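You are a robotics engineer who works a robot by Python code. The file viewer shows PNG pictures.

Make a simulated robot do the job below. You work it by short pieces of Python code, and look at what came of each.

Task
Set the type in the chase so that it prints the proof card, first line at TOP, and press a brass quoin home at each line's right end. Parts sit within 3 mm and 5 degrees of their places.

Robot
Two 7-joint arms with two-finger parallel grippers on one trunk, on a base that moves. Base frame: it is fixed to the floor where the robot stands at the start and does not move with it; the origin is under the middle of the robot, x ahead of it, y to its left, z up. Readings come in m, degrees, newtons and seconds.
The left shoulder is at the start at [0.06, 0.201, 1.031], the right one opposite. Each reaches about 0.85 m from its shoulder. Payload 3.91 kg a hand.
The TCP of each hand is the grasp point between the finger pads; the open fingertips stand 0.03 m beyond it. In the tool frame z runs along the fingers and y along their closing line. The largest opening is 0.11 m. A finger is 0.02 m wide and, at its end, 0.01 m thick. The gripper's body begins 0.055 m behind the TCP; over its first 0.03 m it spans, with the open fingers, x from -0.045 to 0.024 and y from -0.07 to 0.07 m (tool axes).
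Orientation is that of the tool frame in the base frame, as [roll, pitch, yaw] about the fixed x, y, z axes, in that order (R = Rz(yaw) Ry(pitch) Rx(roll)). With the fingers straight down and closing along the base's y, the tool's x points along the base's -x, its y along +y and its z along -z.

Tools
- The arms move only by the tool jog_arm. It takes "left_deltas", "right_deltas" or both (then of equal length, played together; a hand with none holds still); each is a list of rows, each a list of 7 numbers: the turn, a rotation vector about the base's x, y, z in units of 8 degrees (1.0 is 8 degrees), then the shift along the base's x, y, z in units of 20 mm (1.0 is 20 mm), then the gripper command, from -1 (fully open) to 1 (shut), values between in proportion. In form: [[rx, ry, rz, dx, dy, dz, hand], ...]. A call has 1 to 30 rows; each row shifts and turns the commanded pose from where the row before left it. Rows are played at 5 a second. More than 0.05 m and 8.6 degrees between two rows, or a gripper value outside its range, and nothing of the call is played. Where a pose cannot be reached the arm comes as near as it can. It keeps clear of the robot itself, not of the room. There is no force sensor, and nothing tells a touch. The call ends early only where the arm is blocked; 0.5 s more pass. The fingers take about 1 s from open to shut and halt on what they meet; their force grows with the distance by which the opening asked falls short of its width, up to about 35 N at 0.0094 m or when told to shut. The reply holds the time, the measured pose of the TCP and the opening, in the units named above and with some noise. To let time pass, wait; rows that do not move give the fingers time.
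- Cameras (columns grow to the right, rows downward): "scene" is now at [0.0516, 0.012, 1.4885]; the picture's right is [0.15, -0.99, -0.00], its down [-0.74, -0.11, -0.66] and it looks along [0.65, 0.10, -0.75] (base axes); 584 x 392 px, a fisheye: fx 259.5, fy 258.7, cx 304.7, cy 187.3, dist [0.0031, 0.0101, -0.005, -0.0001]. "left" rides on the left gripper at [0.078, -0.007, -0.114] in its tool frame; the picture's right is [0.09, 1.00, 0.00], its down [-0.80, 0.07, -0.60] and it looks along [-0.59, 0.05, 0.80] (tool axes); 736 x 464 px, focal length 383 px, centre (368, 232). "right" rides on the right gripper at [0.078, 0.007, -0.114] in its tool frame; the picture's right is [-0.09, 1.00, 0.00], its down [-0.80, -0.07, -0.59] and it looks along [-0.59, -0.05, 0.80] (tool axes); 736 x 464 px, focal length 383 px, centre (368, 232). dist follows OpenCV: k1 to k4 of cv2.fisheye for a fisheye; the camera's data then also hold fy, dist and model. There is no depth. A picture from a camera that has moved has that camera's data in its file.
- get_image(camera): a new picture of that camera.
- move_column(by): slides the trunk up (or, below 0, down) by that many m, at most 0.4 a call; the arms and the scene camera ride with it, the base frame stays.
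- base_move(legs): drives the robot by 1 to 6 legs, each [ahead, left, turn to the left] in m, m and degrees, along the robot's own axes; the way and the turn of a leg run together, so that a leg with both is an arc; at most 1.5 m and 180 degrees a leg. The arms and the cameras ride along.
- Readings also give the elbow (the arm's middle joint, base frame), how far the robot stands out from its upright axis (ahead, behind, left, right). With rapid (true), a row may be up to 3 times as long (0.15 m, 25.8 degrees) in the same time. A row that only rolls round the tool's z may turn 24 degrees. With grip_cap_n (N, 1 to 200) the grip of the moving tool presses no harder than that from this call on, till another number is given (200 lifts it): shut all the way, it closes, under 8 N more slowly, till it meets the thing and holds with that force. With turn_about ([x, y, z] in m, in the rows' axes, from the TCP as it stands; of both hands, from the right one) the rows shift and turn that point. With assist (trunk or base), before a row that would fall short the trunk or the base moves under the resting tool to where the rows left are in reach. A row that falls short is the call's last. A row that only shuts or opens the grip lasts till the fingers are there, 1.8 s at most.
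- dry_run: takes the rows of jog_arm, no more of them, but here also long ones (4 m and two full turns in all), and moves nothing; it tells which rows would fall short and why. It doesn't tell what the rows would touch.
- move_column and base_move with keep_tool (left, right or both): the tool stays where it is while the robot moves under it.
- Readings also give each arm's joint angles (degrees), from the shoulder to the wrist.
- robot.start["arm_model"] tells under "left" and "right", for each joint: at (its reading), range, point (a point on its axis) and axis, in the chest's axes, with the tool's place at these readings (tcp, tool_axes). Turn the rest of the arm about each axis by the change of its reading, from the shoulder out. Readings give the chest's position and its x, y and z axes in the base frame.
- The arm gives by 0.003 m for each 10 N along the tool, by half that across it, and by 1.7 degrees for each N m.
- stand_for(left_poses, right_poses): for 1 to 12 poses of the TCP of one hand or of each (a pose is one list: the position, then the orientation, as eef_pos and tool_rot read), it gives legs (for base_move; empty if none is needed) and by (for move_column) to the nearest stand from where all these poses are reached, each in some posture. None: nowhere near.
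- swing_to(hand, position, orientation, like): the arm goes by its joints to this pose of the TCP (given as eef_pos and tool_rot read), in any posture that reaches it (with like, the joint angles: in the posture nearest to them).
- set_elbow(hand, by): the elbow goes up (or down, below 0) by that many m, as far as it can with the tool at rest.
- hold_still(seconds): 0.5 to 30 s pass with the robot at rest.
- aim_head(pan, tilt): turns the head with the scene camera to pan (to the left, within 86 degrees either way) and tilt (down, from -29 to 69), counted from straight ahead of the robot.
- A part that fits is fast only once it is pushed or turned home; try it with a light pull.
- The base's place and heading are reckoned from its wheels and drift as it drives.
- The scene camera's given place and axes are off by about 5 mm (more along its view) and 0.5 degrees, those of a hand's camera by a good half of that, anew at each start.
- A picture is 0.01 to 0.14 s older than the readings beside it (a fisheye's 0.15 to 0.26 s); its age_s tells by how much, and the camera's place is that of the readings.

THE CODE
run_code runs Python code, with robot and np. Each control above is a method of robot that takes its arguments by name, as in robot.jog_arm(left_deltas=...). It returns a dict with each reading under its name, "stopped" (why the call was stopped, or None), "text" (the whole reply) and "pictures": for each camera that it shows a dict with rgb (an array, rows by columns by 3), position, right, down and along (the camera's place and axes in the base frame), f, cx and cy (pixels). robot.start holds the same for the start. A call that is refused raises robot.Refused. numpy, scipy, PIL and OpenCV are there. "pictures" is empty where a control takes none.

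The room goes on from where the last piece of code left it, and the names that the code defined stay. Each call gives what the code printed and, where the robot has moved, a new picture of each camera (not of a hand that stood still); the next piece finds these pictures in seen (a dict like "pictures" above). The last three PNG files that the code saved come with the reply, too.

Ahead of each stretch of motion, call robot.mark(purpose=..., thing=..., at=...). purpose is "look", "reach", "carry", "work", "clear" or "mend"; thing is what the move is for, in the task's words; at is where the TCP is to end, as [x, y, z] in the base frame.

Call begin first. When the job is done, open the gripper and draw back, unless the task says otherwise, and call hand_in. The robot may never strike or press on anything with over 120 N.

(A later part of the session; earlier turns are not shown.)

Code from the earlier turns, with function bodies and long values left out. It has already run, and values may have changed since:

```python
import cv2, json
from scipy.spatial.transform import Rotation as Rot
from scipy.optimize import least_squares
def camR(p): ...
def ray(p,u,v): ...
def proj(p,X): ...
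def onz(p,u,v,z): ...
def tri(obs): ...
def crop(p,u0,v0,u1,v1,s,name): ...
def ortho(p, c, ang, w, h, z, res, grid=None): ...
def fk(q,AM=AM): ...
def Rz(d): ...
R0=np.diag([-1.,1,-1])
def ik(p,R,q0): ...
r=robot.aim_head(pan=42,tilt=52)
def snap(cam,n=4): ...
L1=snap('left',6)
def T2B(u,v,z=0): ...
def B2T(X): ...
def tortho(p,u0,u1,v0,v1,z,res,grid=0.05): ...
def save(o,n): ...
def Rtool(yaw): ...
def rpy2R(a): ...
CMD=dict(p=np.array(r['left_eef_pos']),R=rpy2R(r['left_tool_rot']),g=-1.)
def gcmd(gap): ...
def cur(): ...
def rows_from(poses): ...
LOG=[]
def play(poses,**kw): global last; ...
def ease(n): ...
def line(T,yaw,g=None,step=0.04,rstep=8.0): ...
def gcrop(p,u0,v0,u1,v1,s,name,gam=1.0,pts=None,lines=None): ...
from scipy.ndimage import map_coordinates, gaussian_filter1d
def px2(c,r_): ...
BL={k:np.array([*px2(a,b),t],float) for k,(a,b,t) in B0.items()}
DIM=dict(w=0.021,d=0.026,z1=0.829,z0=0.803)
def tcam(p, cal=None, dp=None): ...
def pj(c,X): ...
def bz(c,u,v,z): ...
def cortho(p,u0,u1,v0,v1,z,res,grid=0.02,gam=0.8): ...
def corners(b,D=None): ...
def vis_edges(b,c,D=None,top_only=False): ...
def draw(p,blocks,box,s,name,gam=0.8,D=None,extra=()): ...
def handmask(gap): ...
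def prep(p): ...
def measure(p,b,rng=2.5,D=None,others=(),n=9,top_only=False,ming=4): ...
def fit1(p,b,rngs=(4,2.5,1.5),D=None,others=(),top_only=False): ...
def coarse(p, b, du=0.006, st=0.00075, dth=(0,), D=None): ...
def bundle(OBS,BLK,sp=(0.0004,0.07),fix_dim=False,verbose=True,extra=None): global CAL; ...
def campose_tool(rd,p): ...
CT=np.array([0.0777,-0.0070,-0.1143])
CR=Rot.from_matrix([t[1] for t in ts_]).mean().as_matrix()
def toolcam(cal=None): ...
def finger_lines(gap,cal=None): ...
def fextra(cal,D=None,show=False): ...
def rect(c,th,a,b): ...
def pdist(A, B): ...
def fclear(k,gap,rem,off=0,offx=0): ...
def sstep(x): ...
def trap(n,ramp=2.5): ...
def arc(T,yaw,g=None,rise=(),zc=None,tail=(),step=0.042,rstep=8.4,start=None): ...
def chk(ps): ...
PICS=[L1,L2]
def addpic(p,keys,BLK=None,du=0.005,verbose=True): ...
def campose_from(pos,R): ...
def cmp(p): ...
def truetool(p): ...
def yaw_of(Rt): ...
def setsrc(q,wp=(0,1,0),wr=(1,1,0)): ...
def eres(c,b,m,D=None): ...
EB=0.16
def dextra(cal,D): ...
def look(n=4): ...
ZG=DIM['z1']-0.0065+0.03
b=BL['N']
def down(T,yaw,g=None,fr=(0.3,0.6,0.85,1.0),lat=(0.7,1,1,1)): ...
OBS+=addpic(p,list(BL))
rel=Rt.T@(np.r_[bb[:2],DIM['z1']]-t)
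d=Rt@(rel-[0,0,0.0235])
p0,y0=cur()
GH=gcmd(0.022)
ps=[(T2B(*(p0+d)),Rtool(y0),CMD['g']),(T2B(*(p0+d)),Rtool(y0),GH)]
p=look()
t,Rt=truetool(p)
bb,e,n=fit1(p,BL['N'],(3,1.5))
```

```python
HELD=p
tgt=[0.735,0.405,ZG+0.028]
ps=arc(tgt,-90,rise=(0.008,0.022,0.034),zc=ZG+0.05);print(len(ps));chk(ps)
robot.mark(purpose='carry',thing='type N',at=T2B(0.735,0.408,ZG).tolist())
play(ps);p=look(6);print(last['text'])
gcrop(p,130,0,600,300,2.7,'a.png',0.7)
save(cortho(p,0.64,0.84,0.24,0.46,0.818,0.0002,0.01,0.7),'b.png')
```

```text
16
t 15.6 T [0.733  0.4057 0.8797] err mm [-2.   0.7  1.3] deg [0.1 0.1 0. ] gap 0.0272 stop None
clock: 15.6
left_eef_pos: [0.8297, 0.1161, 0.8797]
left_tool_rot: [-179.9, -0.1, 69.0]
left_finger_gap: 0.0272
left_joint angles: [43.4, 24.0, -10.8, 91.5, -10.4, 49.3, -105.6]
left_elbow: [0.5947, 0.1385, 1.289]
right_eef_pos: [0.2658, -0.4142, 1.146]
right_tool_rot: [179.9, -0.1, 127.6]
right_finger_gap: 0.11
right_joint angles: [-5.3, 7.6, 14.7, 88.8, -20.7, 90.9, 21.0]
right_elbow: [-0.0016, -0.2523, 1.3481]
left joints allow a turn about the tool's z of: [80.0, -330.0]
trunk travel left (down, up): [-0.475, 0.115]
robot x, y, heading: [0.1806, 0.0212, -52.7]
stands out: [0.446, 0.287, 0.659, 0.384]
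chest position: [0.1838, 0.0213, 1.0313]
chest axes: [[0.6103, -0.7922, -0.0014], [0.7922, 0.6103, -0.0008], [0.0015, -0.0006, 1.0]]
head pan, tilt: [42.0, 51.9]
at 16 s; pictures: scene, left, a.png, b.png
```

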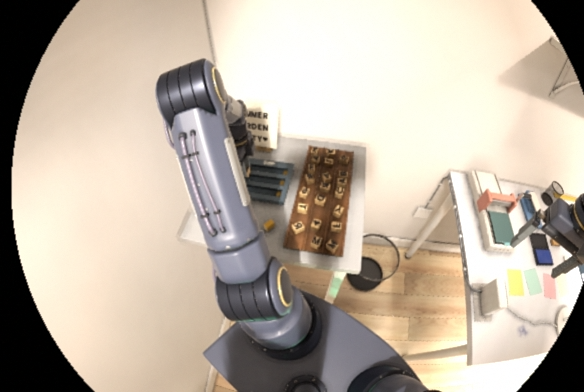

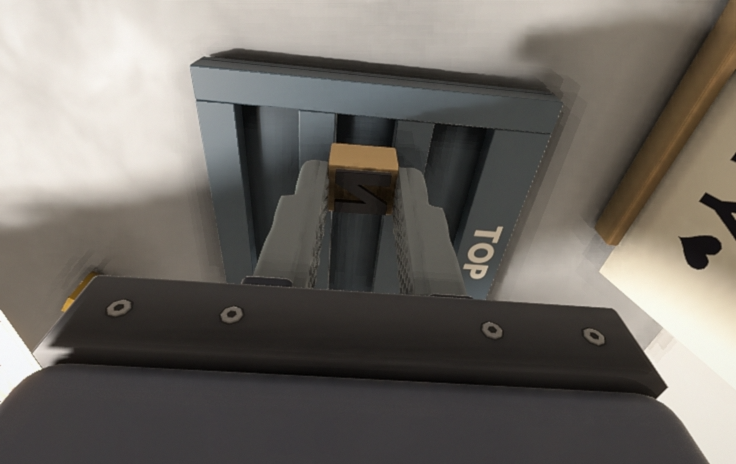

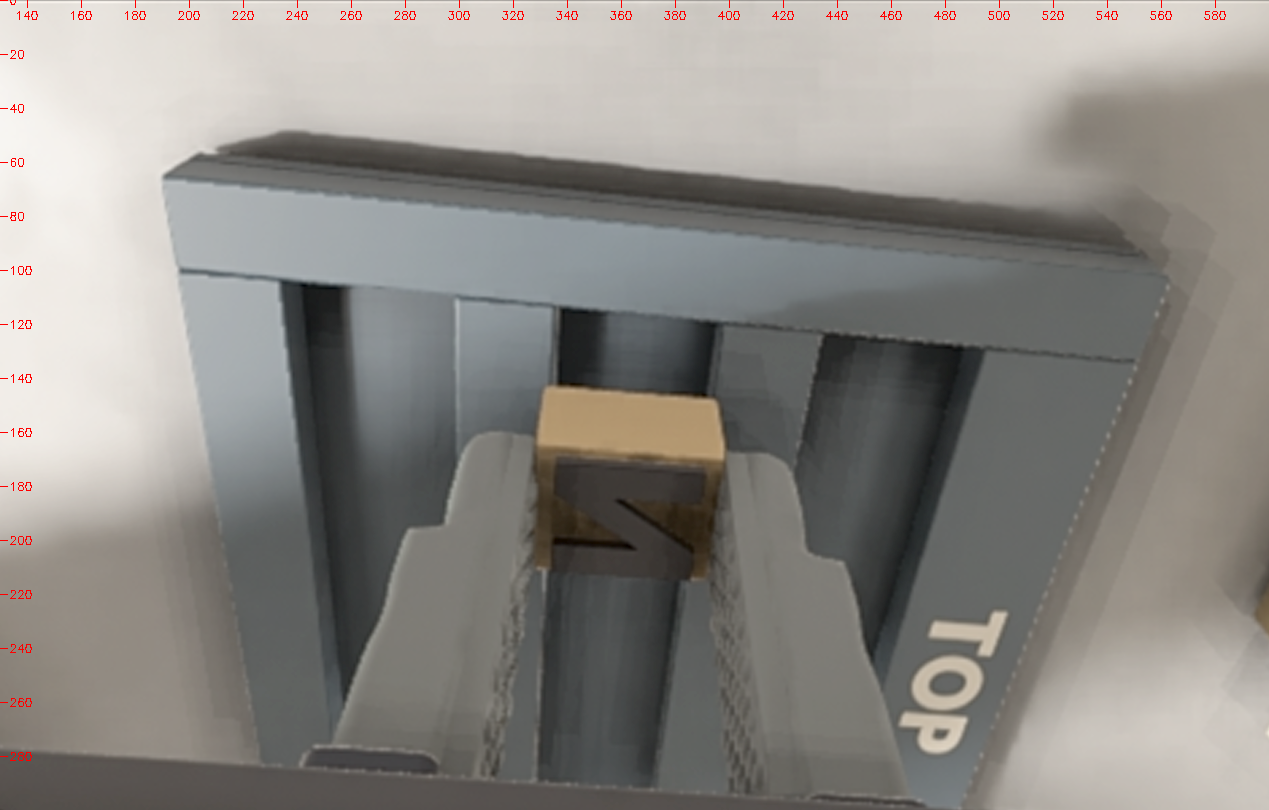

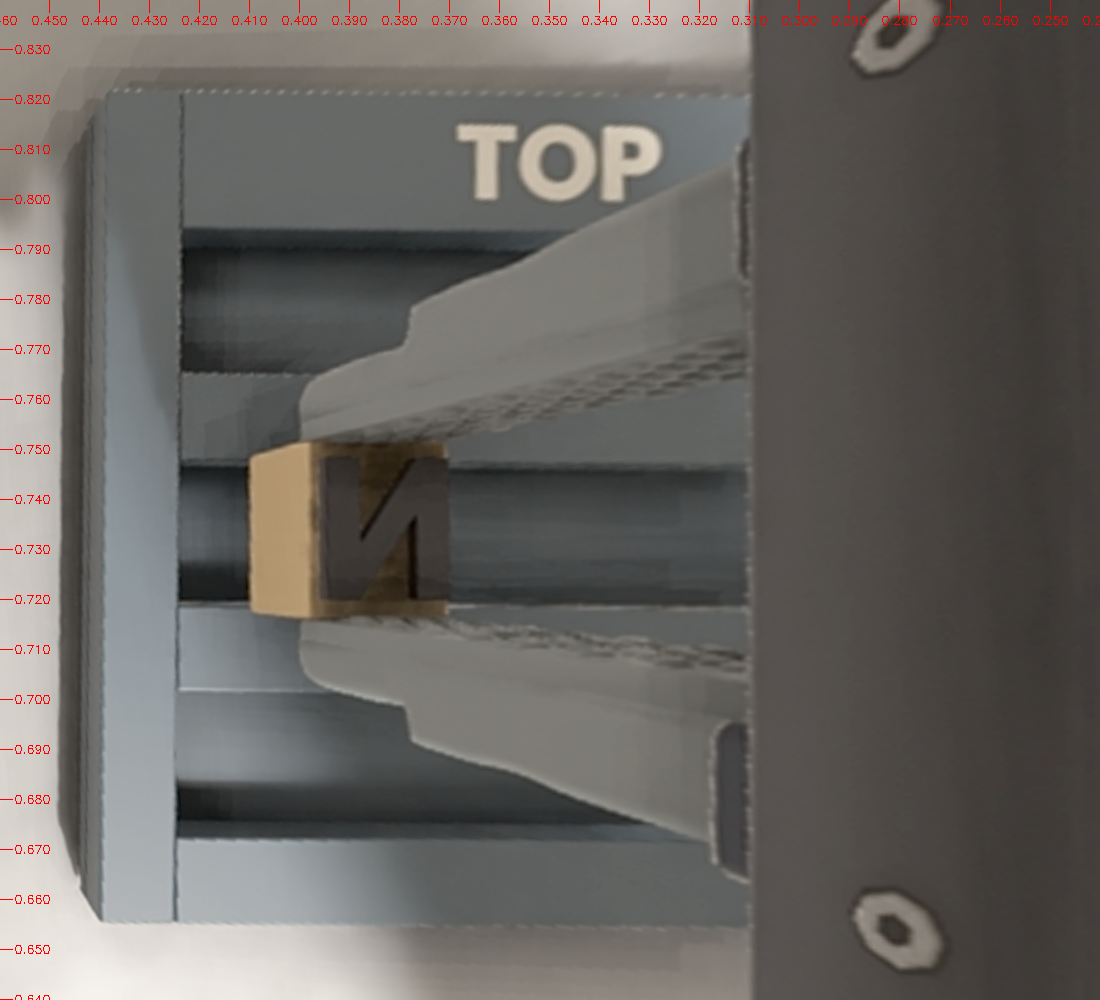

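```python
# chase: origin at the left inner wall, middle channel's centre line; a along u, b along v
CH=dict(u=0.7335,v=0.4240,th=0.4,pitch=0.0462,cw=0.029,L=0.149,top=0.088,bot=-0.078,side=0.015,zw=0.818,zf=0.808)
def ch2T(a,b,z,C=None):
    C=C or CH;a,b,z=np.broadcast_arrays(a,b,z);c,s=np.cos(np.radians(C['th'])),np.sin(np.radians(C['th']))
    return np.stack([C['u']+c*a-s*b,C['v']+s*a+c*b,z],-1)
def T2ch(X,C=None):
    C=C or CH;c,s=np.cos(np.radians(C['th'])),np.sin(np.radians(C['th']));X=np.asarray(X);du,dv=X[...,0]-C['u'],X[...,1]-C['v']
    return np.stack([c*du+s*dv,-s*du+c*dv],-1)
def chsegs(C):
    S_=[];P_,h,L_,sd,zw,zf=C['pitch'],C['cw']/2,C['L'],C['side'],C['zw'],C['zf']
    for k in(1,0,-1):
        for s in(1,-1): S_.append([(k*P_+s*h,-0.002,zw),(k*P_+s*h,-L_+0.002,zw)])      #0-5 wall tops
    S_.append([(C['top'],sd-.002,zw),(C['top'],-L_-sd+.002,zw)]);S_.append([(C['bot'],sd-.002,zw),(C['bot'],-L_-sd+.002,zw)]) #6,7
    for b in(0,-L_):
        for k in(1,0,-1): S_.append([(k*P_+h-.002,b,zw),(k*P_-h+.002,b,zw)])   #8-13
    for b in(sd,-L_-sd): S_.append([(C['top']-.002,b,zw),(C['bot']+.002,b,zw)])  #14,15
    for k in(1,0,-1):
        for s in(1,-1): S_.append([(k*P_+s*h,-0.004,zf),(k*P_+s*h,-L_+0.02,zf)])  #16-21 floor edges
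    S_=np.array(S_);return ch2T(S_[...,0],S_[...,1],S_[...,2],C)
def occl(p,boxes):
    prep(p);m=p['mask'].copy();c=tcam(p)
    for X in boxes:
        if (((X-c[0])@c[1])[:,2]>0.02).all(): cv2.fillConvexPoly(m,cv2.convexHull(np.round(pj(c,X)).astype(np.int32)),1)
    return cv2.dilate(m,np.ones((3,3),np.uint8))
def held_box(p,hb=(0,0,0.0245),sz=(.022,.028,.02)):
    t,Rt=truetool(p);X=np.array([[hb[0]+a*sz[0]/2,hb[1]+b*sz[1]/2,hb[2]+z] for a in(1,-1) for b in(1,-1) for z in(-.0015,sz[2])]);return X@Rt.T+t
def chmeasure(p,rng=2.5,boxes=(),ids=range(22),C=None,ming=2.5):
    C=C or CH;m=occl(p,boxes);c=tcam(p);Sg=chsegs(C);out=[];ts=np.arange(-rng-1,rng+1.01,0.25)
    for i in ids:
        A,B=Sg[i];n=max(5,int(np.linalg.norm(B-A)/0.004))
        if i>=16:
            a=T2ch(A,C)[0];ca=T2ch(c[0],C)[0];s=1 if i%2==0 else -1
            if s*(a-ca)<0.03: continue
        for s in np.linspace(0,1,n):
            X=A+(B-A)*s
            if ((X-c[0])@c[1])[2]<0.05: continue
            q=pj(c,X);dv=pj(c,X+(B-A)*1e-3)-q;dv/=np.linalg.norm(dv);nr=np.array([dv[1],-dv[0]])
            if not(5<q[0]<730 and 4<q[1]<460): continue
            pp=q+ts[:,None]*nr
            if any(map_coordinates(m,(pp+k*dv).T[::-1],order=0,mode='nearest').any() for k in(-2,2)): continue
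            pr=np.mean([map_coordinates(p['val'],(pp+k*dv).T[::-1],order=1,mode='nearest') for k in(-2,-1,0,1,2)],0)
            g=abs(gaussian_filter1d(pr,2.4,order=1,mode='nearest')*4)
            gg=g*np.exp(-0.5*(ts/(rng*1.0))**2); k=np.argmax(gg[3:-3])+3
            while 0<k<len(g)-1 and max(g[k-1],g[k+1])>g[k]: k+=1 if g[k+1]>g[k-1] else -1
            if k<2 or k>len(g)-3 or g[k]<ming: continue
            dk=0.5*(g[k-1]-g[k+1])/(g[k-1]-2*g[k]+g[k+1]-1e-9)
            out.append((i,s,*(q+nr*(ts[k]+dk*.25)),*nr,min(1,g[k]/10)))
    return np.array(out).reshape(-1,7)
def chres(c,m,C):
    Sg=chsegs(C)[m[:,0].astype(int)];q=pj(c,Sg[:,0]+(Sg[:,1]-Sg[:,0])*m[:,1:2]);return ((q-m[:,2:4])*m[:,4:6]).sum(1)*m[:,6]
def rob(e,s=0.5): return np.sign(e)*np.sqrt(s*s*np.log1p(e*e/s/s))
def chfit(obs,keys,sp=(0.0004,0.07),wt=1.0):
    sc=np.array([1 if k=='th' else 1e-3 for k in keys]);sc6=np.array([.001]*3+[1]*3);n=len(keys);sg=np.array([sp[0]]*3+[sp[1]]*3)
    x0=np.r_[np.array([CH[k] for k in keys])/sc,np.concatenate([p.get('dp',np.zeros(6))/sc6 for p,m in obs])]
    def un(x): return {**CH,**dict(zip(keys,x[:n]*sc))},x[n:].reshape(-1,6)*sc6
    def f(x):
        C,dp=un(x);return np.r_[np.concatenate([rob(chres(tcam(p,None,d),m,C))/wt for (p,m),d in zip(obs,dp)]),(dp/sg).ravel()]
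    r=least_squares(f,x0);C,dp=un(r.x);sd=np.sqrt(np.diag(np.linalg.pinv(r.jac.T@r.jac)))
    CH.update(C)
    for (p,m),d in zip(obs,dp): p['dp']=d
    print({k:(round(CH[k]/s,2),round(e,2)) for k,s,e in zip(keys,sc,sd)}.__repr__().replace('np.float64',''),'med',np.median(abs(r.fun)).round(2),(dp/sc6).round(2)[-3:])
def chlines(p,ids=range(16)):
    c=tcam(p);return [tuple(pj(c,s)) for s in chsegs(CH)[list(ids)]]
CP=[(L1,()),(PICS[2],()),(p,[held_box(p)])]
for rng in(3.5,2.5,1.5):
    COBS=[(q,chmeasure(q,rng,bx)) for q,bx in CP];chfit(COBS,list(CH))
gcrop(p,170,40,580,300,3,'a.png',0.7,lines=chlines(p,range(22)))
gcrop(L1,550,0,736,150,6,'b.png',0.7,lines=chlines(L1,range(22)))
gcrop(PICS[2],480,190,736,400,4,'c.png',0.7,lines=chlines(PICS[2],range(22)))
```

```text
{'u': ((733.35), (0.38)), 'v': ((424.57), (0.43)), 'th': ((-0.33), (0.08)), 'pitch': ((46.13), (0.13)), 'cw': ((28.9), (0.15)), 'L': ((150.08), (0.51)), 'top': ((87.51), (0.34)), 'bot': ((-77.71), (0.23)), 'side': ((14.69), (0.16)), 'zw': ((818.65), (0.52)), 'zf': ((808.52), (0.61))} med 0.19 [[-0.08  0.04  0.09  0.01 -0.01  0.03]
 [ 0.11  0.01  0.22  0.06 -0.04 -0.05]
 [-0.03 -0.05 -0.32  0.    0.    0.02]]
{'u': ((733.33), (0.38)), 'v': ((424.53), (0.43)), 'th': ((-0.32), (0.08)), 'pitch': ((46.13), (0.13)), 'cw': ((28.94), (0.15)), 'L': ((149.95), (0.51)), 'top': ((87.49), (0.32)), 'bot': ((-77.69), (0.23)), 'side': ((14.72), (0.16)), 'zw': ((818.61), (0.52)), 'zf': ((808.27), (0.62))} med 0.17 [[-0.08  0.05  0.09  0.02 -0.01  0.02]
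 [ 0.1   0.01  0.22  0.05 -0.03 -0.04]
 [-0.02 -0.06 -0.31  0.01 -0.    0.02]]
{'u': ((733.34), (0.38)), 'v': ((424.54), (0.43)), 'th': ((-0.33), (0.08)), 'pitch': ((46.12), (0.13)), 'cw': ((28.95), (0.15)), 'L': ((149.98), (0.51)), 'top': ((87.44), (0.31)), 'bot': ((-77.68), (0.23)), 'side': ((14.71), (0.16)), 'zw': ((818.62), (0.52)), 'zf': ((808.17), (0.62))} med 0.18 [[-0.08  0.04  0.1   0.02 -0.01  0.02]
 [ 0.1   0.02  0.22  0.05 -0.03 -0.04]
 [-0.02 -0.06 -0.32  0.01 -0.    0.02]]
at 16 s; pictures: a.png, b.png, c.png
```

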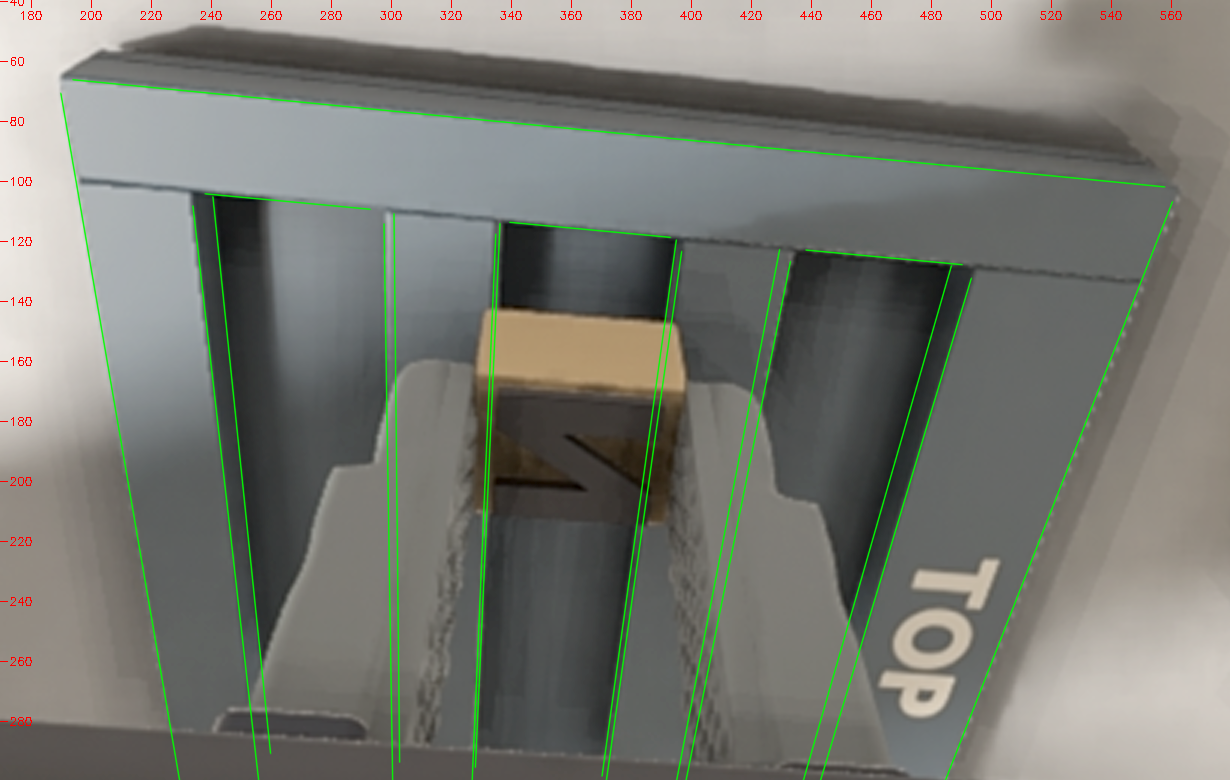

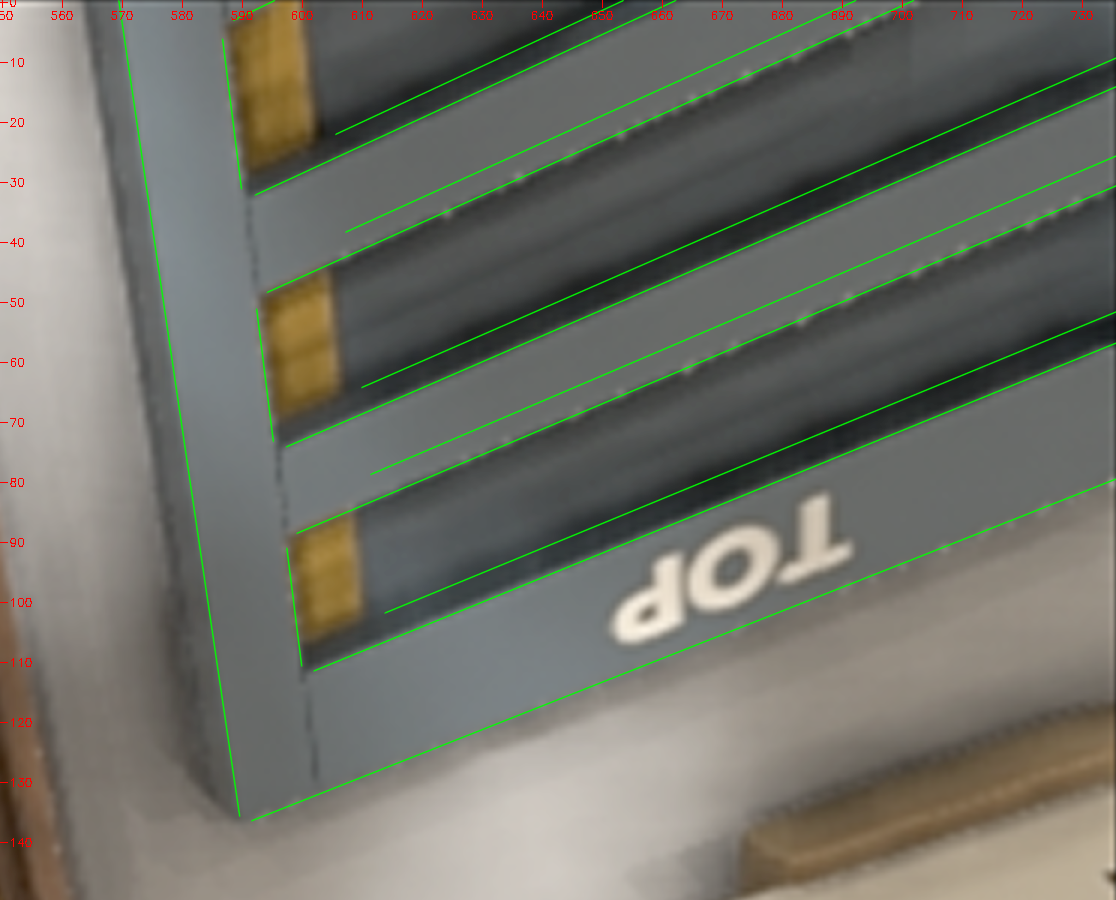

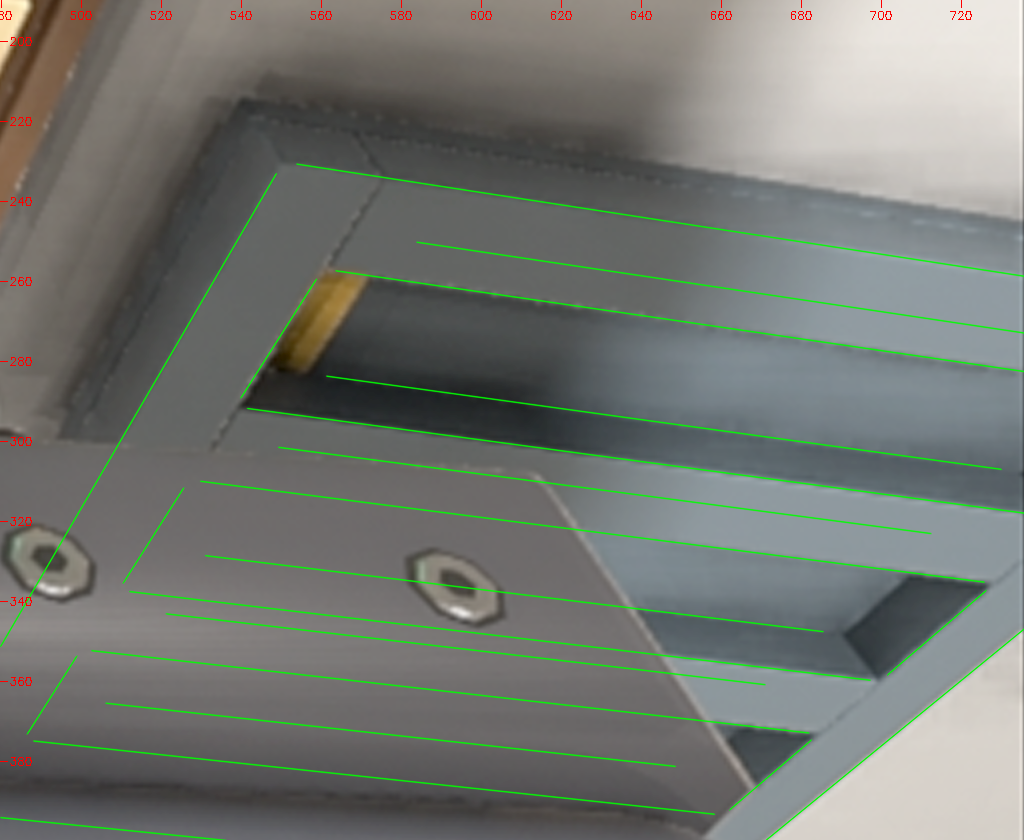

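```python
def toolfit(p,keys,BLK=None,sp=(0.0005,0.08),rngs=(2.5,1.5),chase=False,boxes=()):
    """refine this picture's pose from known blocks and/or the chase"""
    BLK=BLK or BL;sc6=np.array([.001]*3+[1]*3);sg=np.array([sp[0]]*3+[sp[1]]*3);x=p.get('dp',np.zeros(6))/sc6
    for g in rngs:
        ms=[(BLK[k],measure(p,BLK[k],g,others=[BLK[o] for o in keys if o!=k])) for k in keys];ms=[a for a in ms if len(a[1])>8]
        cm=chmeasure(p,g,boxes) if chase else None
        def f(x):
            c=tcam(p,None,x*sc6);e=[rob(eres(c,b,m),.4) for b,m in ms]
            if chase: e.append(rob(chres(c,cm,CH)))
            return np.concatenate(e+[x*sc6/sg])
        r=least_squares(f,x);x=r.x;p['dp']=x*sc6
    return x.round(2),np.median(abs(r.fun[:-6])).round(2),len(r.fun)-6
print(toolfit(HELD,['R3','H','Y','F']))
t,Rt=truetool(HELD);bb,e,n=fit1(HELD,BL['N'],(3,1.5));HB=Rt.T@(np.r_[bb[:2],DIM['z1']]-t);print('held at grasp',HB,t)
def heldfit(p,hb,sz=(.022,.028,.02),show=None):
    # front face edges of the held block in the tool frame: returns x,y with z as at the grasp
    c=toolcam();prep(p);f=p['rgb'].astype(float);ch=f[...,0]-f[...,2]+0.3*p['val'];ts=np.arange(-4,4.01,.25);hb=np.array(hb,float);x=hb.copy()
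    def pts(h):
        A=[(h[0]+sz[0]/2,h[1]+s*sz[1]/2,h[2]+sz[2]) for s in np.linspace(-.75,.75,9)]
        Bl=[(h[0]+sz[0]/2,h[1]-sz[1]/2,h[2]+sz[2]*s) for s in np.linspace(.35,.85,5)]
        Br=[(h[0]+sz[0]/2,h[1]+sz[1]/2,h[2]+sz[2]*s) for s in np.linspace(.35,.85,5)]
        return pj(c,np.array(A+Bl+Br))
    N=np.array([[0.08,-1]]*9+[[-1,-.15]]*5+[[1,-.15]]*5);N/=np.linalg.norm(N,axis=1)[:,None]
    for it in range(2):
        Q=pts(x);M=[]
        for q,n in zip(Q,N):
            pr=map_coordinates(ch,(q+ts[:,None]*n).T[::-1],order=1);g=-gaussian_filter1d(pr,2.5,order=1,mode='nearest');k=np.argmax(g[2:-2])+2
            M.append(q+n*(ts[k]+.25*np.clip(0.5*(g[k-1]-g[k+1])/(g[k-1]-2*g[k]+g[k+1]-1e-9),-1,1)))
        M=np.array(M);r=least_squares(lambda y:((pts(np.r_[y*1e-3,hb[2]])-M)*N).sum(1)+EB,x[:2]*1e3,loss='cauchy',f_scale=.4);x[:2]=r.x*1e-3
    return x,r.fun
print(heldfit(HELD,HB));hb,res=heldfit(p,HB);print(hb,res)
def lineup(p,hb,sz=(.022,.028,.02)):
    t,Rt=truetool(p);bot=t+Rt@(hb+[0,0,sz[2]]);return T2ch(bot),bot[2],(yaw_of(Rt)-CH['th'])
print(lineup(p,hb))
def goto_ch(p,hb,a,b,z,sz=(.022,.028,.02)):
    # commanded TCP that brings the held part's bottom centre to (a,b,z), from this picture
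    t,Rt=truetool(p);bot=t+Rt@(hb+[0,0,sz[2]]);return B2T(p['cmd']['p'])+ch2T(a,b,z)-bot
y0=cur()[1];yy=y0-(lineup(p,hb)[2]+90)
T=goto_ch(p,hb,0,-0.0128,CH['zw']+0.002);print(T,yy)
play(down(T,yy,fr=(.3,.7,1),lat=(.6,1,1)));p=look(6)
print(toolfit(p,[],chase=True,boxes=[held_box(p,hb)],rngs=(3,1.5)));hb,res=heldfit(p,hb);print(hb,lineup(p,hb))
gcrop(p,270,90,470,290,5.5,'a.png',0.7,lines=chlines(p))
```

```text
(array([ 0.2 , -0.31, -1.26, -0.01,  0.03,  0.04]), np.float64(0.14), 270)
held at grasp [ 0.0007 -0.      0.0241] [0.6313 0.1495 0.8515]
(array([ 0.0006, -0.    ,  0.0241]), array([ 0.0483, -0.1402,  0.0196, -0.1981, -0.0012, -0.2815,  0.1411, -0.1035,  0.0308,  0.3557,  0.1786,  0.3363,  0.1575,  0.146 ,  0.1486,  0.4328,  0.6098,
        0.6987,  0.7969]))
[ 0.0007 -0.      0.0241] [-0.0027 -0.1544  0.0589 -0.0495  0.1795 -0.0906  0.0852 -0.2073 -0.075   0.2942  0.1446  0.2536  0.0063 -0.0007 -0.0654  0.1016  0.151   0.3033  0.2649]
(array([-0.0004, -0.018 ]), np.float64(0.8353233802983376), np.float64(-89.69366986502463))
[0.7354 0.4102 0.8637] -90.30633013497538
t 16.9 T [0.7336 0.4112 0.8656] err mm [-1.8  1.   1.9] deg [-0.1   0.2   0.01] gap 0.0272 stop None
(array([-0.78,  0.68, -0.58,  0.05,  0.05, -0.04]), np.float64(0.17), 177)
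[ 0.0007 -0.      0.0241] (array([-0.0008, -0.0119]), np.float64(0.8208924692266988), np.float64(-89.95643244519404))
at 17 s; pictures: scene, left, a.png
```

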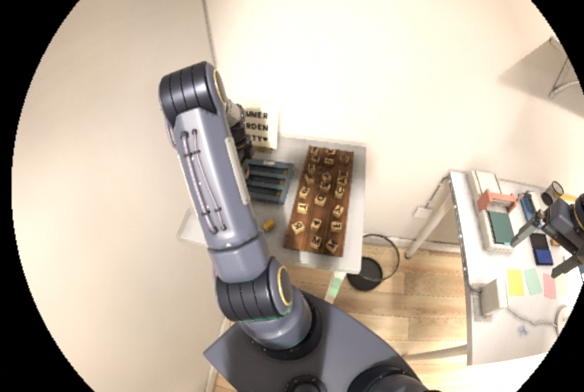

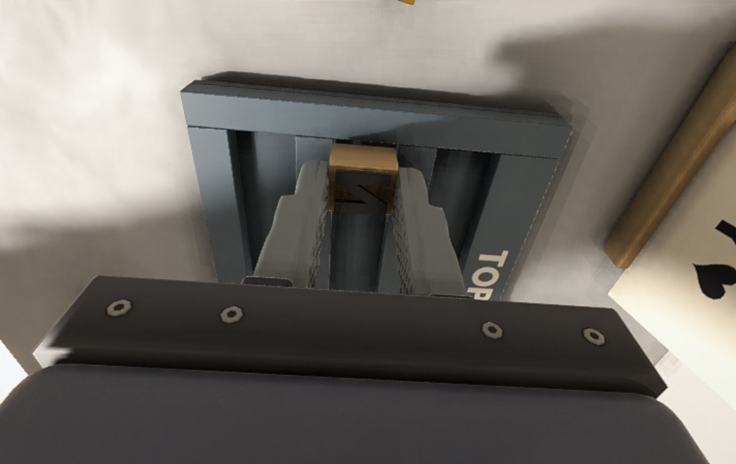

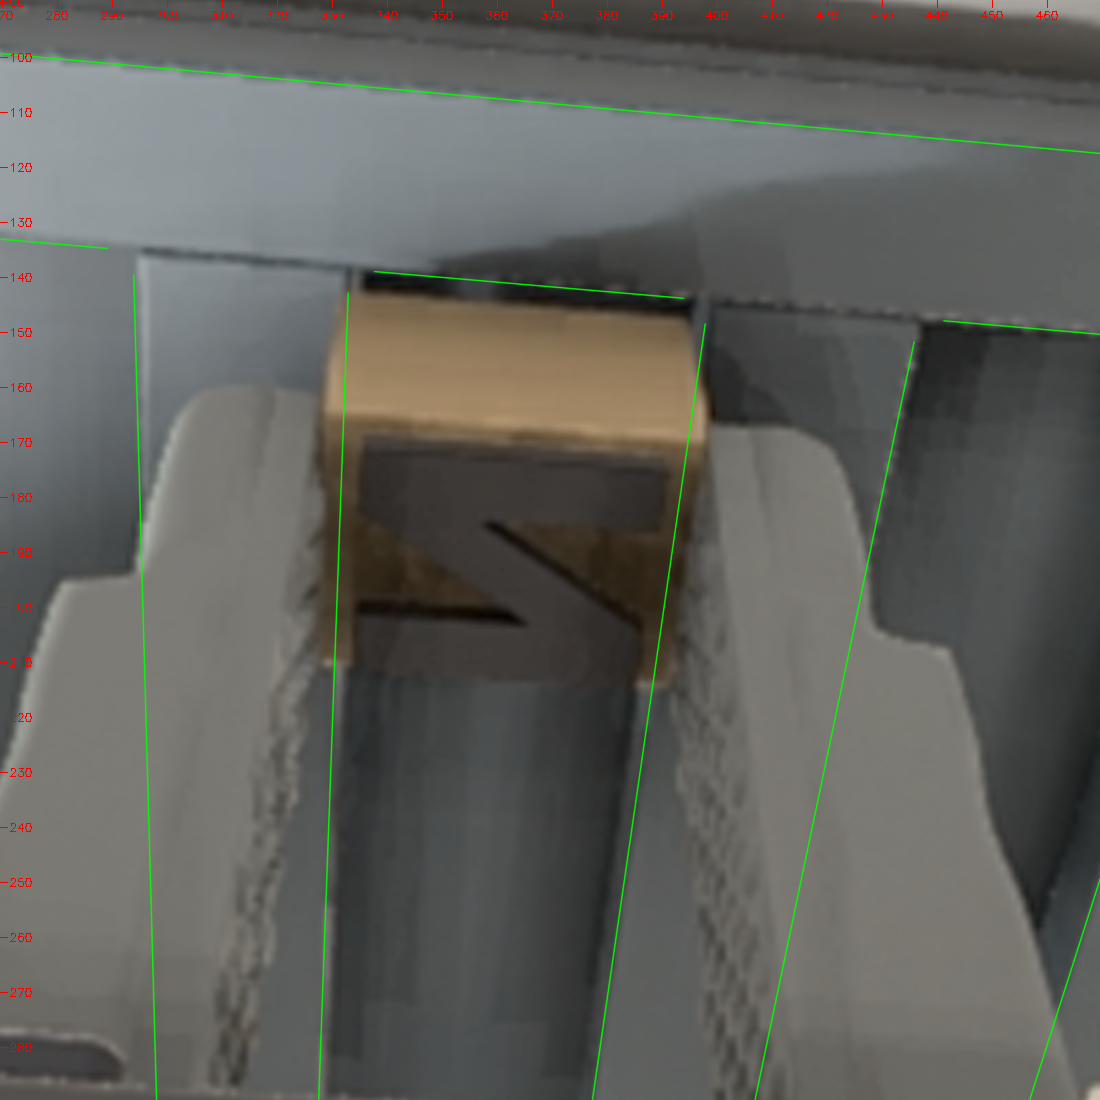

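```python
def hold(s=0.5):
    global last
    last=robot.hold_still(seconds=s);LOG.append({k:v for k,v in last.items() if k!='pictures'})
    print('t',last['clock'],'err',(B2T(np.array(last['left_eef_pos'])-CMD['p'])*1000).round(1),last['left_finger_gap'])
pa=p;print(truetool(pa)[0],pa['age_s'])
hold(0.5);p=look(6)
print(toolfit(p,[],chase=True,boxes=[held_box(p,hb)],rngs=(3,1.5)));hb,res=heldfit(p,hb);print(hb,lineup(p,hb),truetool(p)[0],p['age_s'])
print(pa['rd']['left_joint angles'],p['rd']['left_joint angles'],pa['rd']['chest position'],p['rd']['chest position'])
```

```text
[0.7326 0.412  0.8649] 0.098
t 17.4 err [-1.9  1.   2.1] 0.0272
(array([-0.72, -0.07, -0.55,  0.01,  0.05,  0.  ]), np.float64(0.17), 178)
[ 0.0007 -0.      0.0241] (array([-0.0008, -0.0127]), np.float64(0.8211828819539523), np.float64(-89.90877082284187)) [0.7327 0.4111 0.8652] 0.073
[44.9, 25.8, -10.5, 91.2, -9.6, 47.7, -107.1] [44.9, 25.7, -10.5, 91.2, -9.7, 47.6, -107.1] [0.1838, 0.0214, 1.0313] [0.1838, 0.0213, 1.0313]
at 17 s; pictures: scene
```

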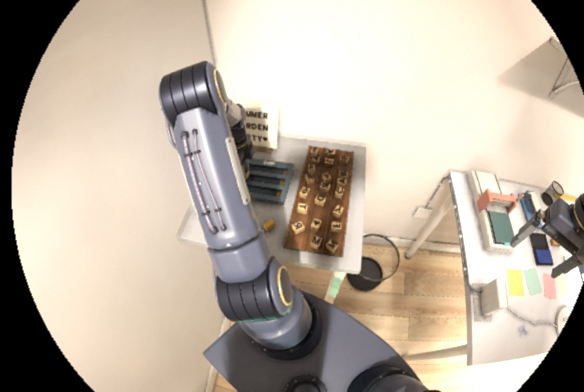

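```python
def P_(T,yaw,g=None): return (T2B(*T),Rtool(yaw),CMD['g'] if g is None else g)
yy=cur()[1]-(lineup(p,hb)[2]+90)
zs=CH['zw']
ps=[P_(goto_ch(p,hb,0,-0.0127,z),yy) for z in(zs+.002,zs+.001,zs-.002,zs-.006,CH['zf']+0.0003)]+[P_(goto_ch(p,hb,0,-0.011,CH['zf']),yy)]*2
play(ps);p=look(6)
print(toolfit(p,[],chase=True,boxes=[held_box(p,hb)],rngs=(3,1.5)));print(lineup(p,hb),truetool(p)[0])
t,Rt=truetool(p);bb=np.r_[(t+Rt@hb)[:2],CH['th']]
DC=dict(DIM,z1=CH['zf']+0.02,z0=CH['zw'])
draw(p,[bb],(270,100,470,260),5.5,'a.png',0.7,D=DC,extra=chlines(p))
```

```text
t 18.8 T [0.7341 0.4132 0.8519] err mm [-2.2  1.3  1.2] deg [-0.1  0.1  0.1] gap 0.0272 stop None
(array([-0.67, -0.38,  0.17, -0.03,  0.06,  0.05]), np.float64(0.17), 159)
(array([-0.    , -0.0112]), np.float64(0.8080650964855233), np.float64(-89.912461604406)) [0.7334 0.4128 0.8521]
at 19 s; pictures: scene, left, a.png
```

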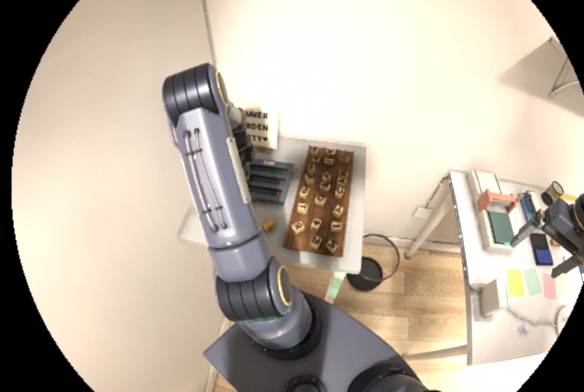

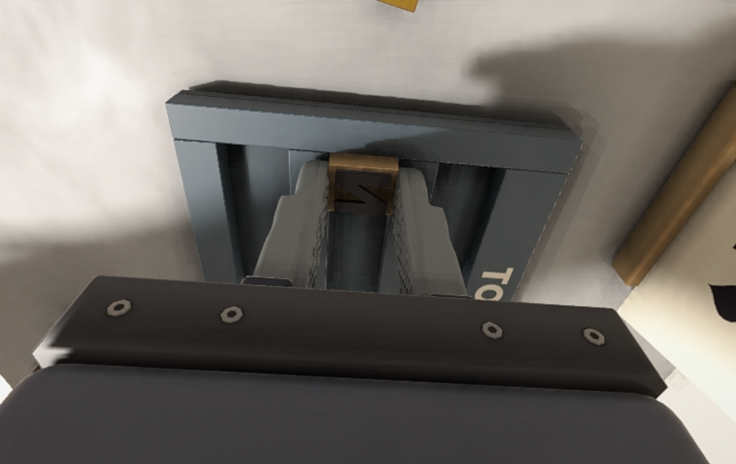

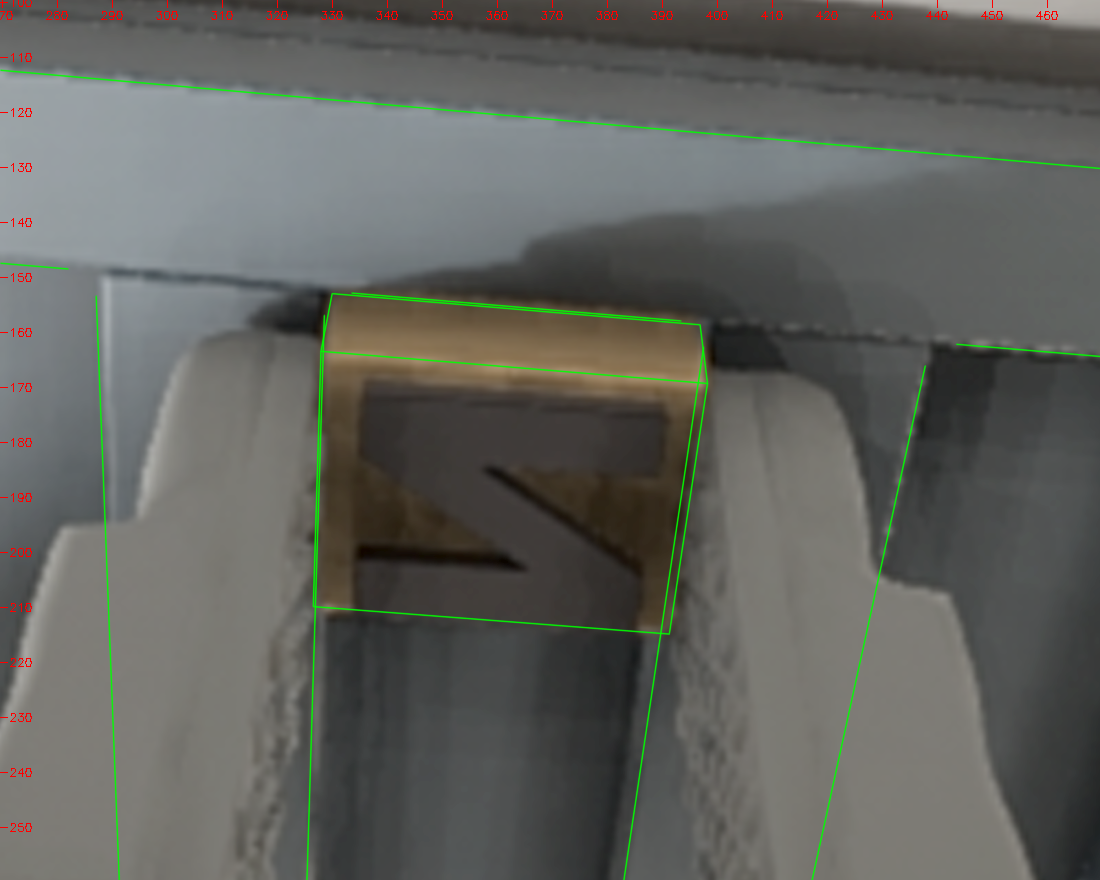

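```python
TRAY=[k for k in BL if k!='N'];PL={'N':bb.copy()}
ERR=[(truetool(q)[0],truetool(q)[0]-B2T(q['cmd']['p'])) for q in(HELD,p)]
def aerr(T):
    w=np.array([1/(np.linalg.norm((a-T)[:2])**2+0.03**2)**2 for a,e in ERR]);return np.average([e for a,e in ERR],0,weights=w)
def noteerr(p): t=truetool(p)[0];ERR.append((t,t-B2T(p['cmd']['p'])));return (ERR[-1][1]*1e3).round(1)
GO=gcmd(0.033);NAME=lambda k:'type '+('heart' if k=='H' else k[0])
ZG=DIM['z1']-0.0065+0.03
def still(n=2): return lambda ps:ps+[ps[-1]]*n
def release():
    p0,y0=cur();robot.mark(purpose='clear',thing=NAME(curk),at=T2B(*(p0+[0,0,.02])).tolist())
    play([P_(p0,y0,GO),P_(p0+[0,0,.006],y0,GO),P_(p0+[0,0,.018],y0,GO)])
def to_pick(k,yaw0,rel=True):
    global curk,p
    b=BL[k];yaw=b[2]+90+180*round((yaw0-b[2]-90)/180)
    T=np.array([b[0],b[1],ZG+0.013]);T=T-aerr(T)
    p0,y0=cur()
    if rel:
        robot.mark(purpose='clear',thing=NAME(curk),at=T2B(*p0).tolist());play([P_(p0,y0,GO)])
    ps=arc(T,yaw,rise=(0.007,0.02),zc=ZG+0.045,tail=(0.010,0.003));ps+=[ps[-1]]*2
    if len(ps)>30: ps=ps[:30] if len(ps)<33 else ps
    chk(ps);curk=k
    robot.mark(purpose='reach',thing=NAME(k),at=T2B(b[0],b[1],ZG).tolist())
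    play(ps);p=look(4);return see_pick(k)
def see_pick(k):
    global BK
    near=[o for o in TRAY if np.linalg.norm(BL[o][:2]-BL[k][:2])<0.13]
    print('fit',toolfit(p,near,sp=(.0008,.08),rngs=(4,2.5,1.5)),'arm err',noteerr(p))
    BK=dict(BL)
    for o in near:
        if np.linalg.norm(BL[o][:2]-BL[k][:2])<0.055:
            b,e,n=fit1(p,BL[o],(2.5,1.5),others=[BL[x] for x in near if x!=o]);print(o,((b-BL[o])*[1e3,1e3,1]).round(2),round(e,2),n)
            if n>=30 and e<.35: BK[o]=b
    draw(p,[BK[o] for o in near],(200,40,530,300),3,'a.png',0.7)
def plan_grip(k,xr=(0.,0.),gap=None):
    # xr: allowed shift of the fingers toward the letter's left (m)
    gap=gap or last['left_finger_gap'];b=BK[k];e=Rz(b[2])[:2,0];ex=Rz(b[2])[:2,1];best=None
    N=[rect(BK[o],BK[o][2],.028,.022) for o in TRAY if o!=k and np.linalg.norm(BK[o][:2]-b[:2])<0.07]
    for ox in np.linspace(*xr,5):
        for off in np.arange(-.002,.00201,.0001):
            c=b[:2]+e*off+ex*ox;own=gap/2-.014-abs(off)
            nb=min([pdist(rect(c+e*s*(gap/2+.005),b[2],.01,.02),n) for s in(1,-1) for n in N]+[.01])
            sc=min(own,nb+.0003)-abs(ox)*.01
            if best is None or sc>best[0]: best=(sc,c,off,ox,own,nb)
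    print('off,ox,own,neigh mm',(np.array(best[2:])*1e3).round(2));return best[1]
curk='N';to_pick('R1',-61)
c=plan_grip('R1',(0,.003))
```

```text
t 19.6 T [0.734  0.4134 0.8518] err mm [-2.2  1.5  1.1] deg [-0.1  0.2  0.1] gap 0.033 stop None
t 22.5 T [0.7618 0.196  0.8654] err mm [-2.  -0.5  2.6] deg [-0.22 -0.23 -0.15] gap 0.033 stop None
fit (array([ 0.77, -0.11, -0.69,  0.02, -0.01,  0.07]), np.float64(0.14), 423) arm err [-1.1 -0.5  1.9]
E2 [-0.2   0.02 -0.85] 0.07 18
R1 [ 0.04  0.03 -0.06] 0.09 56
off,ox,own,neigh mm [-0.6   3.    1.9   1.51]
at 23 s; pictures: scene, left, a.png
```

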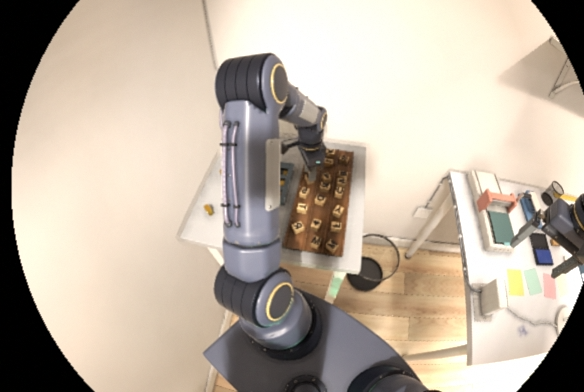

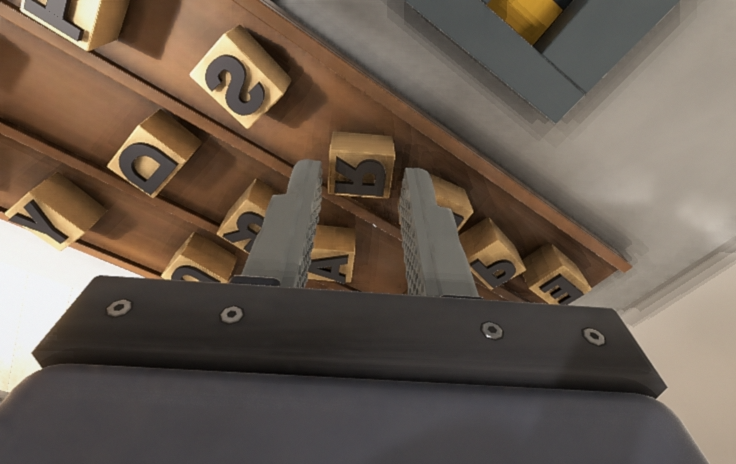

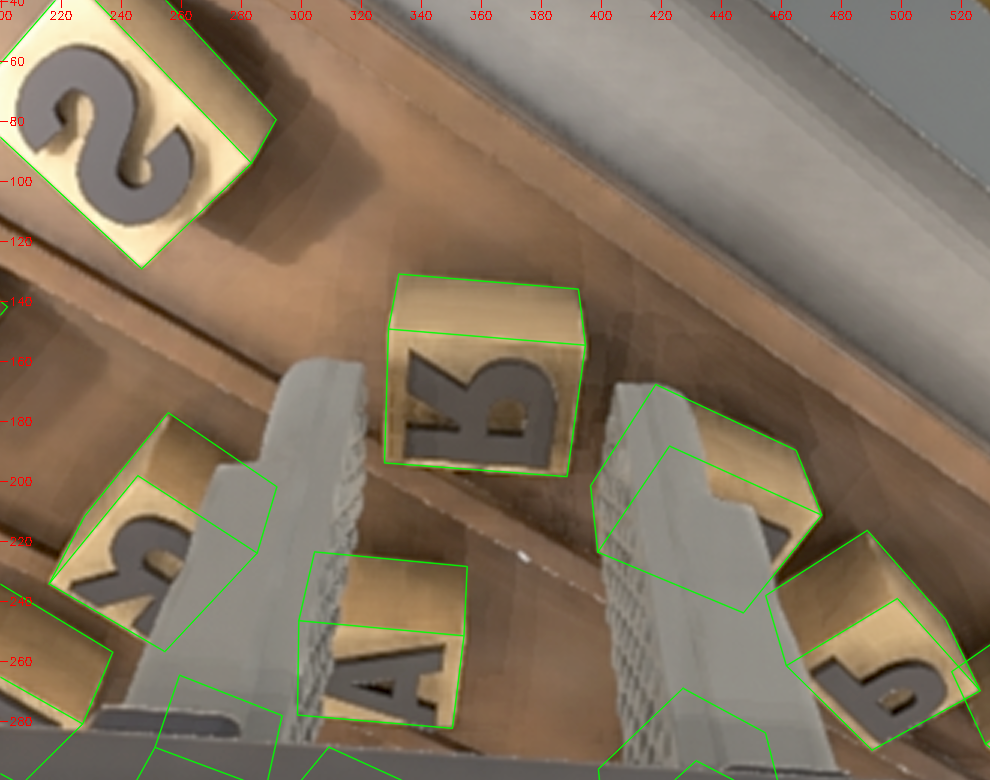

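```python
SLOT={}
for ln,ks in zip((1,0,-1),(['R1','E2','M1','M2','U','S'],['N','E1','D','R2','A1','G'],['H','Y','T','R3','A2','P'])):
    for i,k in enumerate(ks): SLOT[k]=(ln,i)
def grip(k,c):
    global p,hb,HELD
    t,Rt=truetool(p);p0,y0=cur();b=BK[k]
    dy=(b[2]+90-yaw_of(Rt)+90)%180-90
    T=p0+np.array([c[0],c[1],ZG])-t
    ps=[P_(p0+(T-p0)*[1,1,f],y0+dy) for f in(0.15,0.45,0.8,1.0)]+[P_(T,y0+dy,GH)]
    play(ps);p=look(3);HELD=p
    near=[o for o in TRAY if o!=k and np.linalg.norm(BL[o][:2]-BL[k][:2])<0.13]
    print('fit',toolfit(p,near,sp=(.0008,.08),rngs=(4,2.5,1.5)),'arm err',noteerr(p))
    t,Rt=truetool(p);bb,e,n=fit1(p,BK[k],(3,1.5));hb=Rt.T@(np.r_[bb[:2],DIM['z1']]-t)
    print('held',(hb*1e3).round(2),'yaw',round((bb[2]+90-yaw_of(Rt)+90)%180-90,2),e,n)
    assert 0.0262<last['left_finger_gap']<0.0283 and 0.021<hb[2]<0.0265
    TRAY.remove(k)
def left_edge(k):
    ln,i=SLOT[k];return -0.022*i
def carry(k,pyaw):
    global p,hb
    ln,i=SLOT[k];p0,y0=cur()
    assert abs((y0-BL[k][2]-pyaw+180)%360-180)<5 or k in('N','S'),(y0,BL[k][2])
    yaw=pyaw+CH['th'];Rt=Rz(yaw)@R0
    T=ch2T(ln*CH['pitch'],left_edge(k)-0.011-0.003,CH['zw']+0.003)-Rt@(hb+[0,0,.02]);Tf=T-[0,0,.013];T=T-aerr(T)
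    ps=arc(T,yaw,rise=(0.008,0.022,0.034),zc=ZG+0.048,tail=(0.021,0.011,0.003));ps+=[ps[-1]]*2
    chk(ps);robot.mark(purpose='carry',thing=NAME(k),at=T2B(*Tf).tolist())
    play(ps);p=look(6);see_place(k)
DC=dict(DIM,z1=CH['zf']+0.02,z0=CH['zw'])
def pboxes(): return [corners(b,dict(DC,z1=DC['z1']+.0015,w=.0235,d=.029)) for b in PL.values()]
def see_place(k):
    global hb
    print('fit',toolfit(p,[],chase=True,boxes=[held_box(p,hb)]+pboxes(),sp=(.0008,.08),rngs=(4,2.5,1.5)),'arm err',noteerr(p))
    h2,res=heldfit(p,hb);print('held',(h2*1e3).round(2),'res',np.abs(res).mean().round(2));hb=h2
    ab,z,yw=lineup(p,hb);ln,i=SLOT[k]
    print('across %.2f  gap left %.2f  above rim %.2f yaw %.2f'%((ab[0]-ln*CH['pitch'])*1e3,(left_edge(k)-0.011-ab[1])*1e3,(z-CH['zw'])*1e3,yw))
    draw(p,PL.values(),(190,30,540,300),3,'a.png',0.7,D=DC,extra=chlines(p))
c=plan_grip('R1',(0,.002));grip('R1',c);carry('R1',-90)
```

```text
off,ox,own,neigh mm [-0.8   2.    1.7   1.32]
t 24.2 T [0.7593 0.1989 0.8507] err mm [-2.   1.   1.6] deg [-0.18 -0.1  -0.17] gap 0.027 stop None
fit (array([ 0.46, -0.69, -0.64, -0.01,  0.01,  0.07]), np.float64(0.14), 322) arm err [-1.5  0.3  1. ]
held [-2.96 -0.21 22.63] yaw 0.07 0.14545008096078957 25
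t 27.3 T [0.7803 0.4125 0.8634] err mm [-2.2  0.2  0.6] deg [-0.1   0.2   0.13] gap 0.027 stop None
fit (array([-0.04,  1.57,  0.76,  0.03,  0.04,  0.05]), np.float64(0.21), 159) arm err [-2.2  1.8  1.3]
held [-2.81 -0.11 22.63] res 0.24
across 0.58  gap left 2.00  above rim 2.86 yaw -89.76
at 27 s; pictures: scene, left, a.png
```

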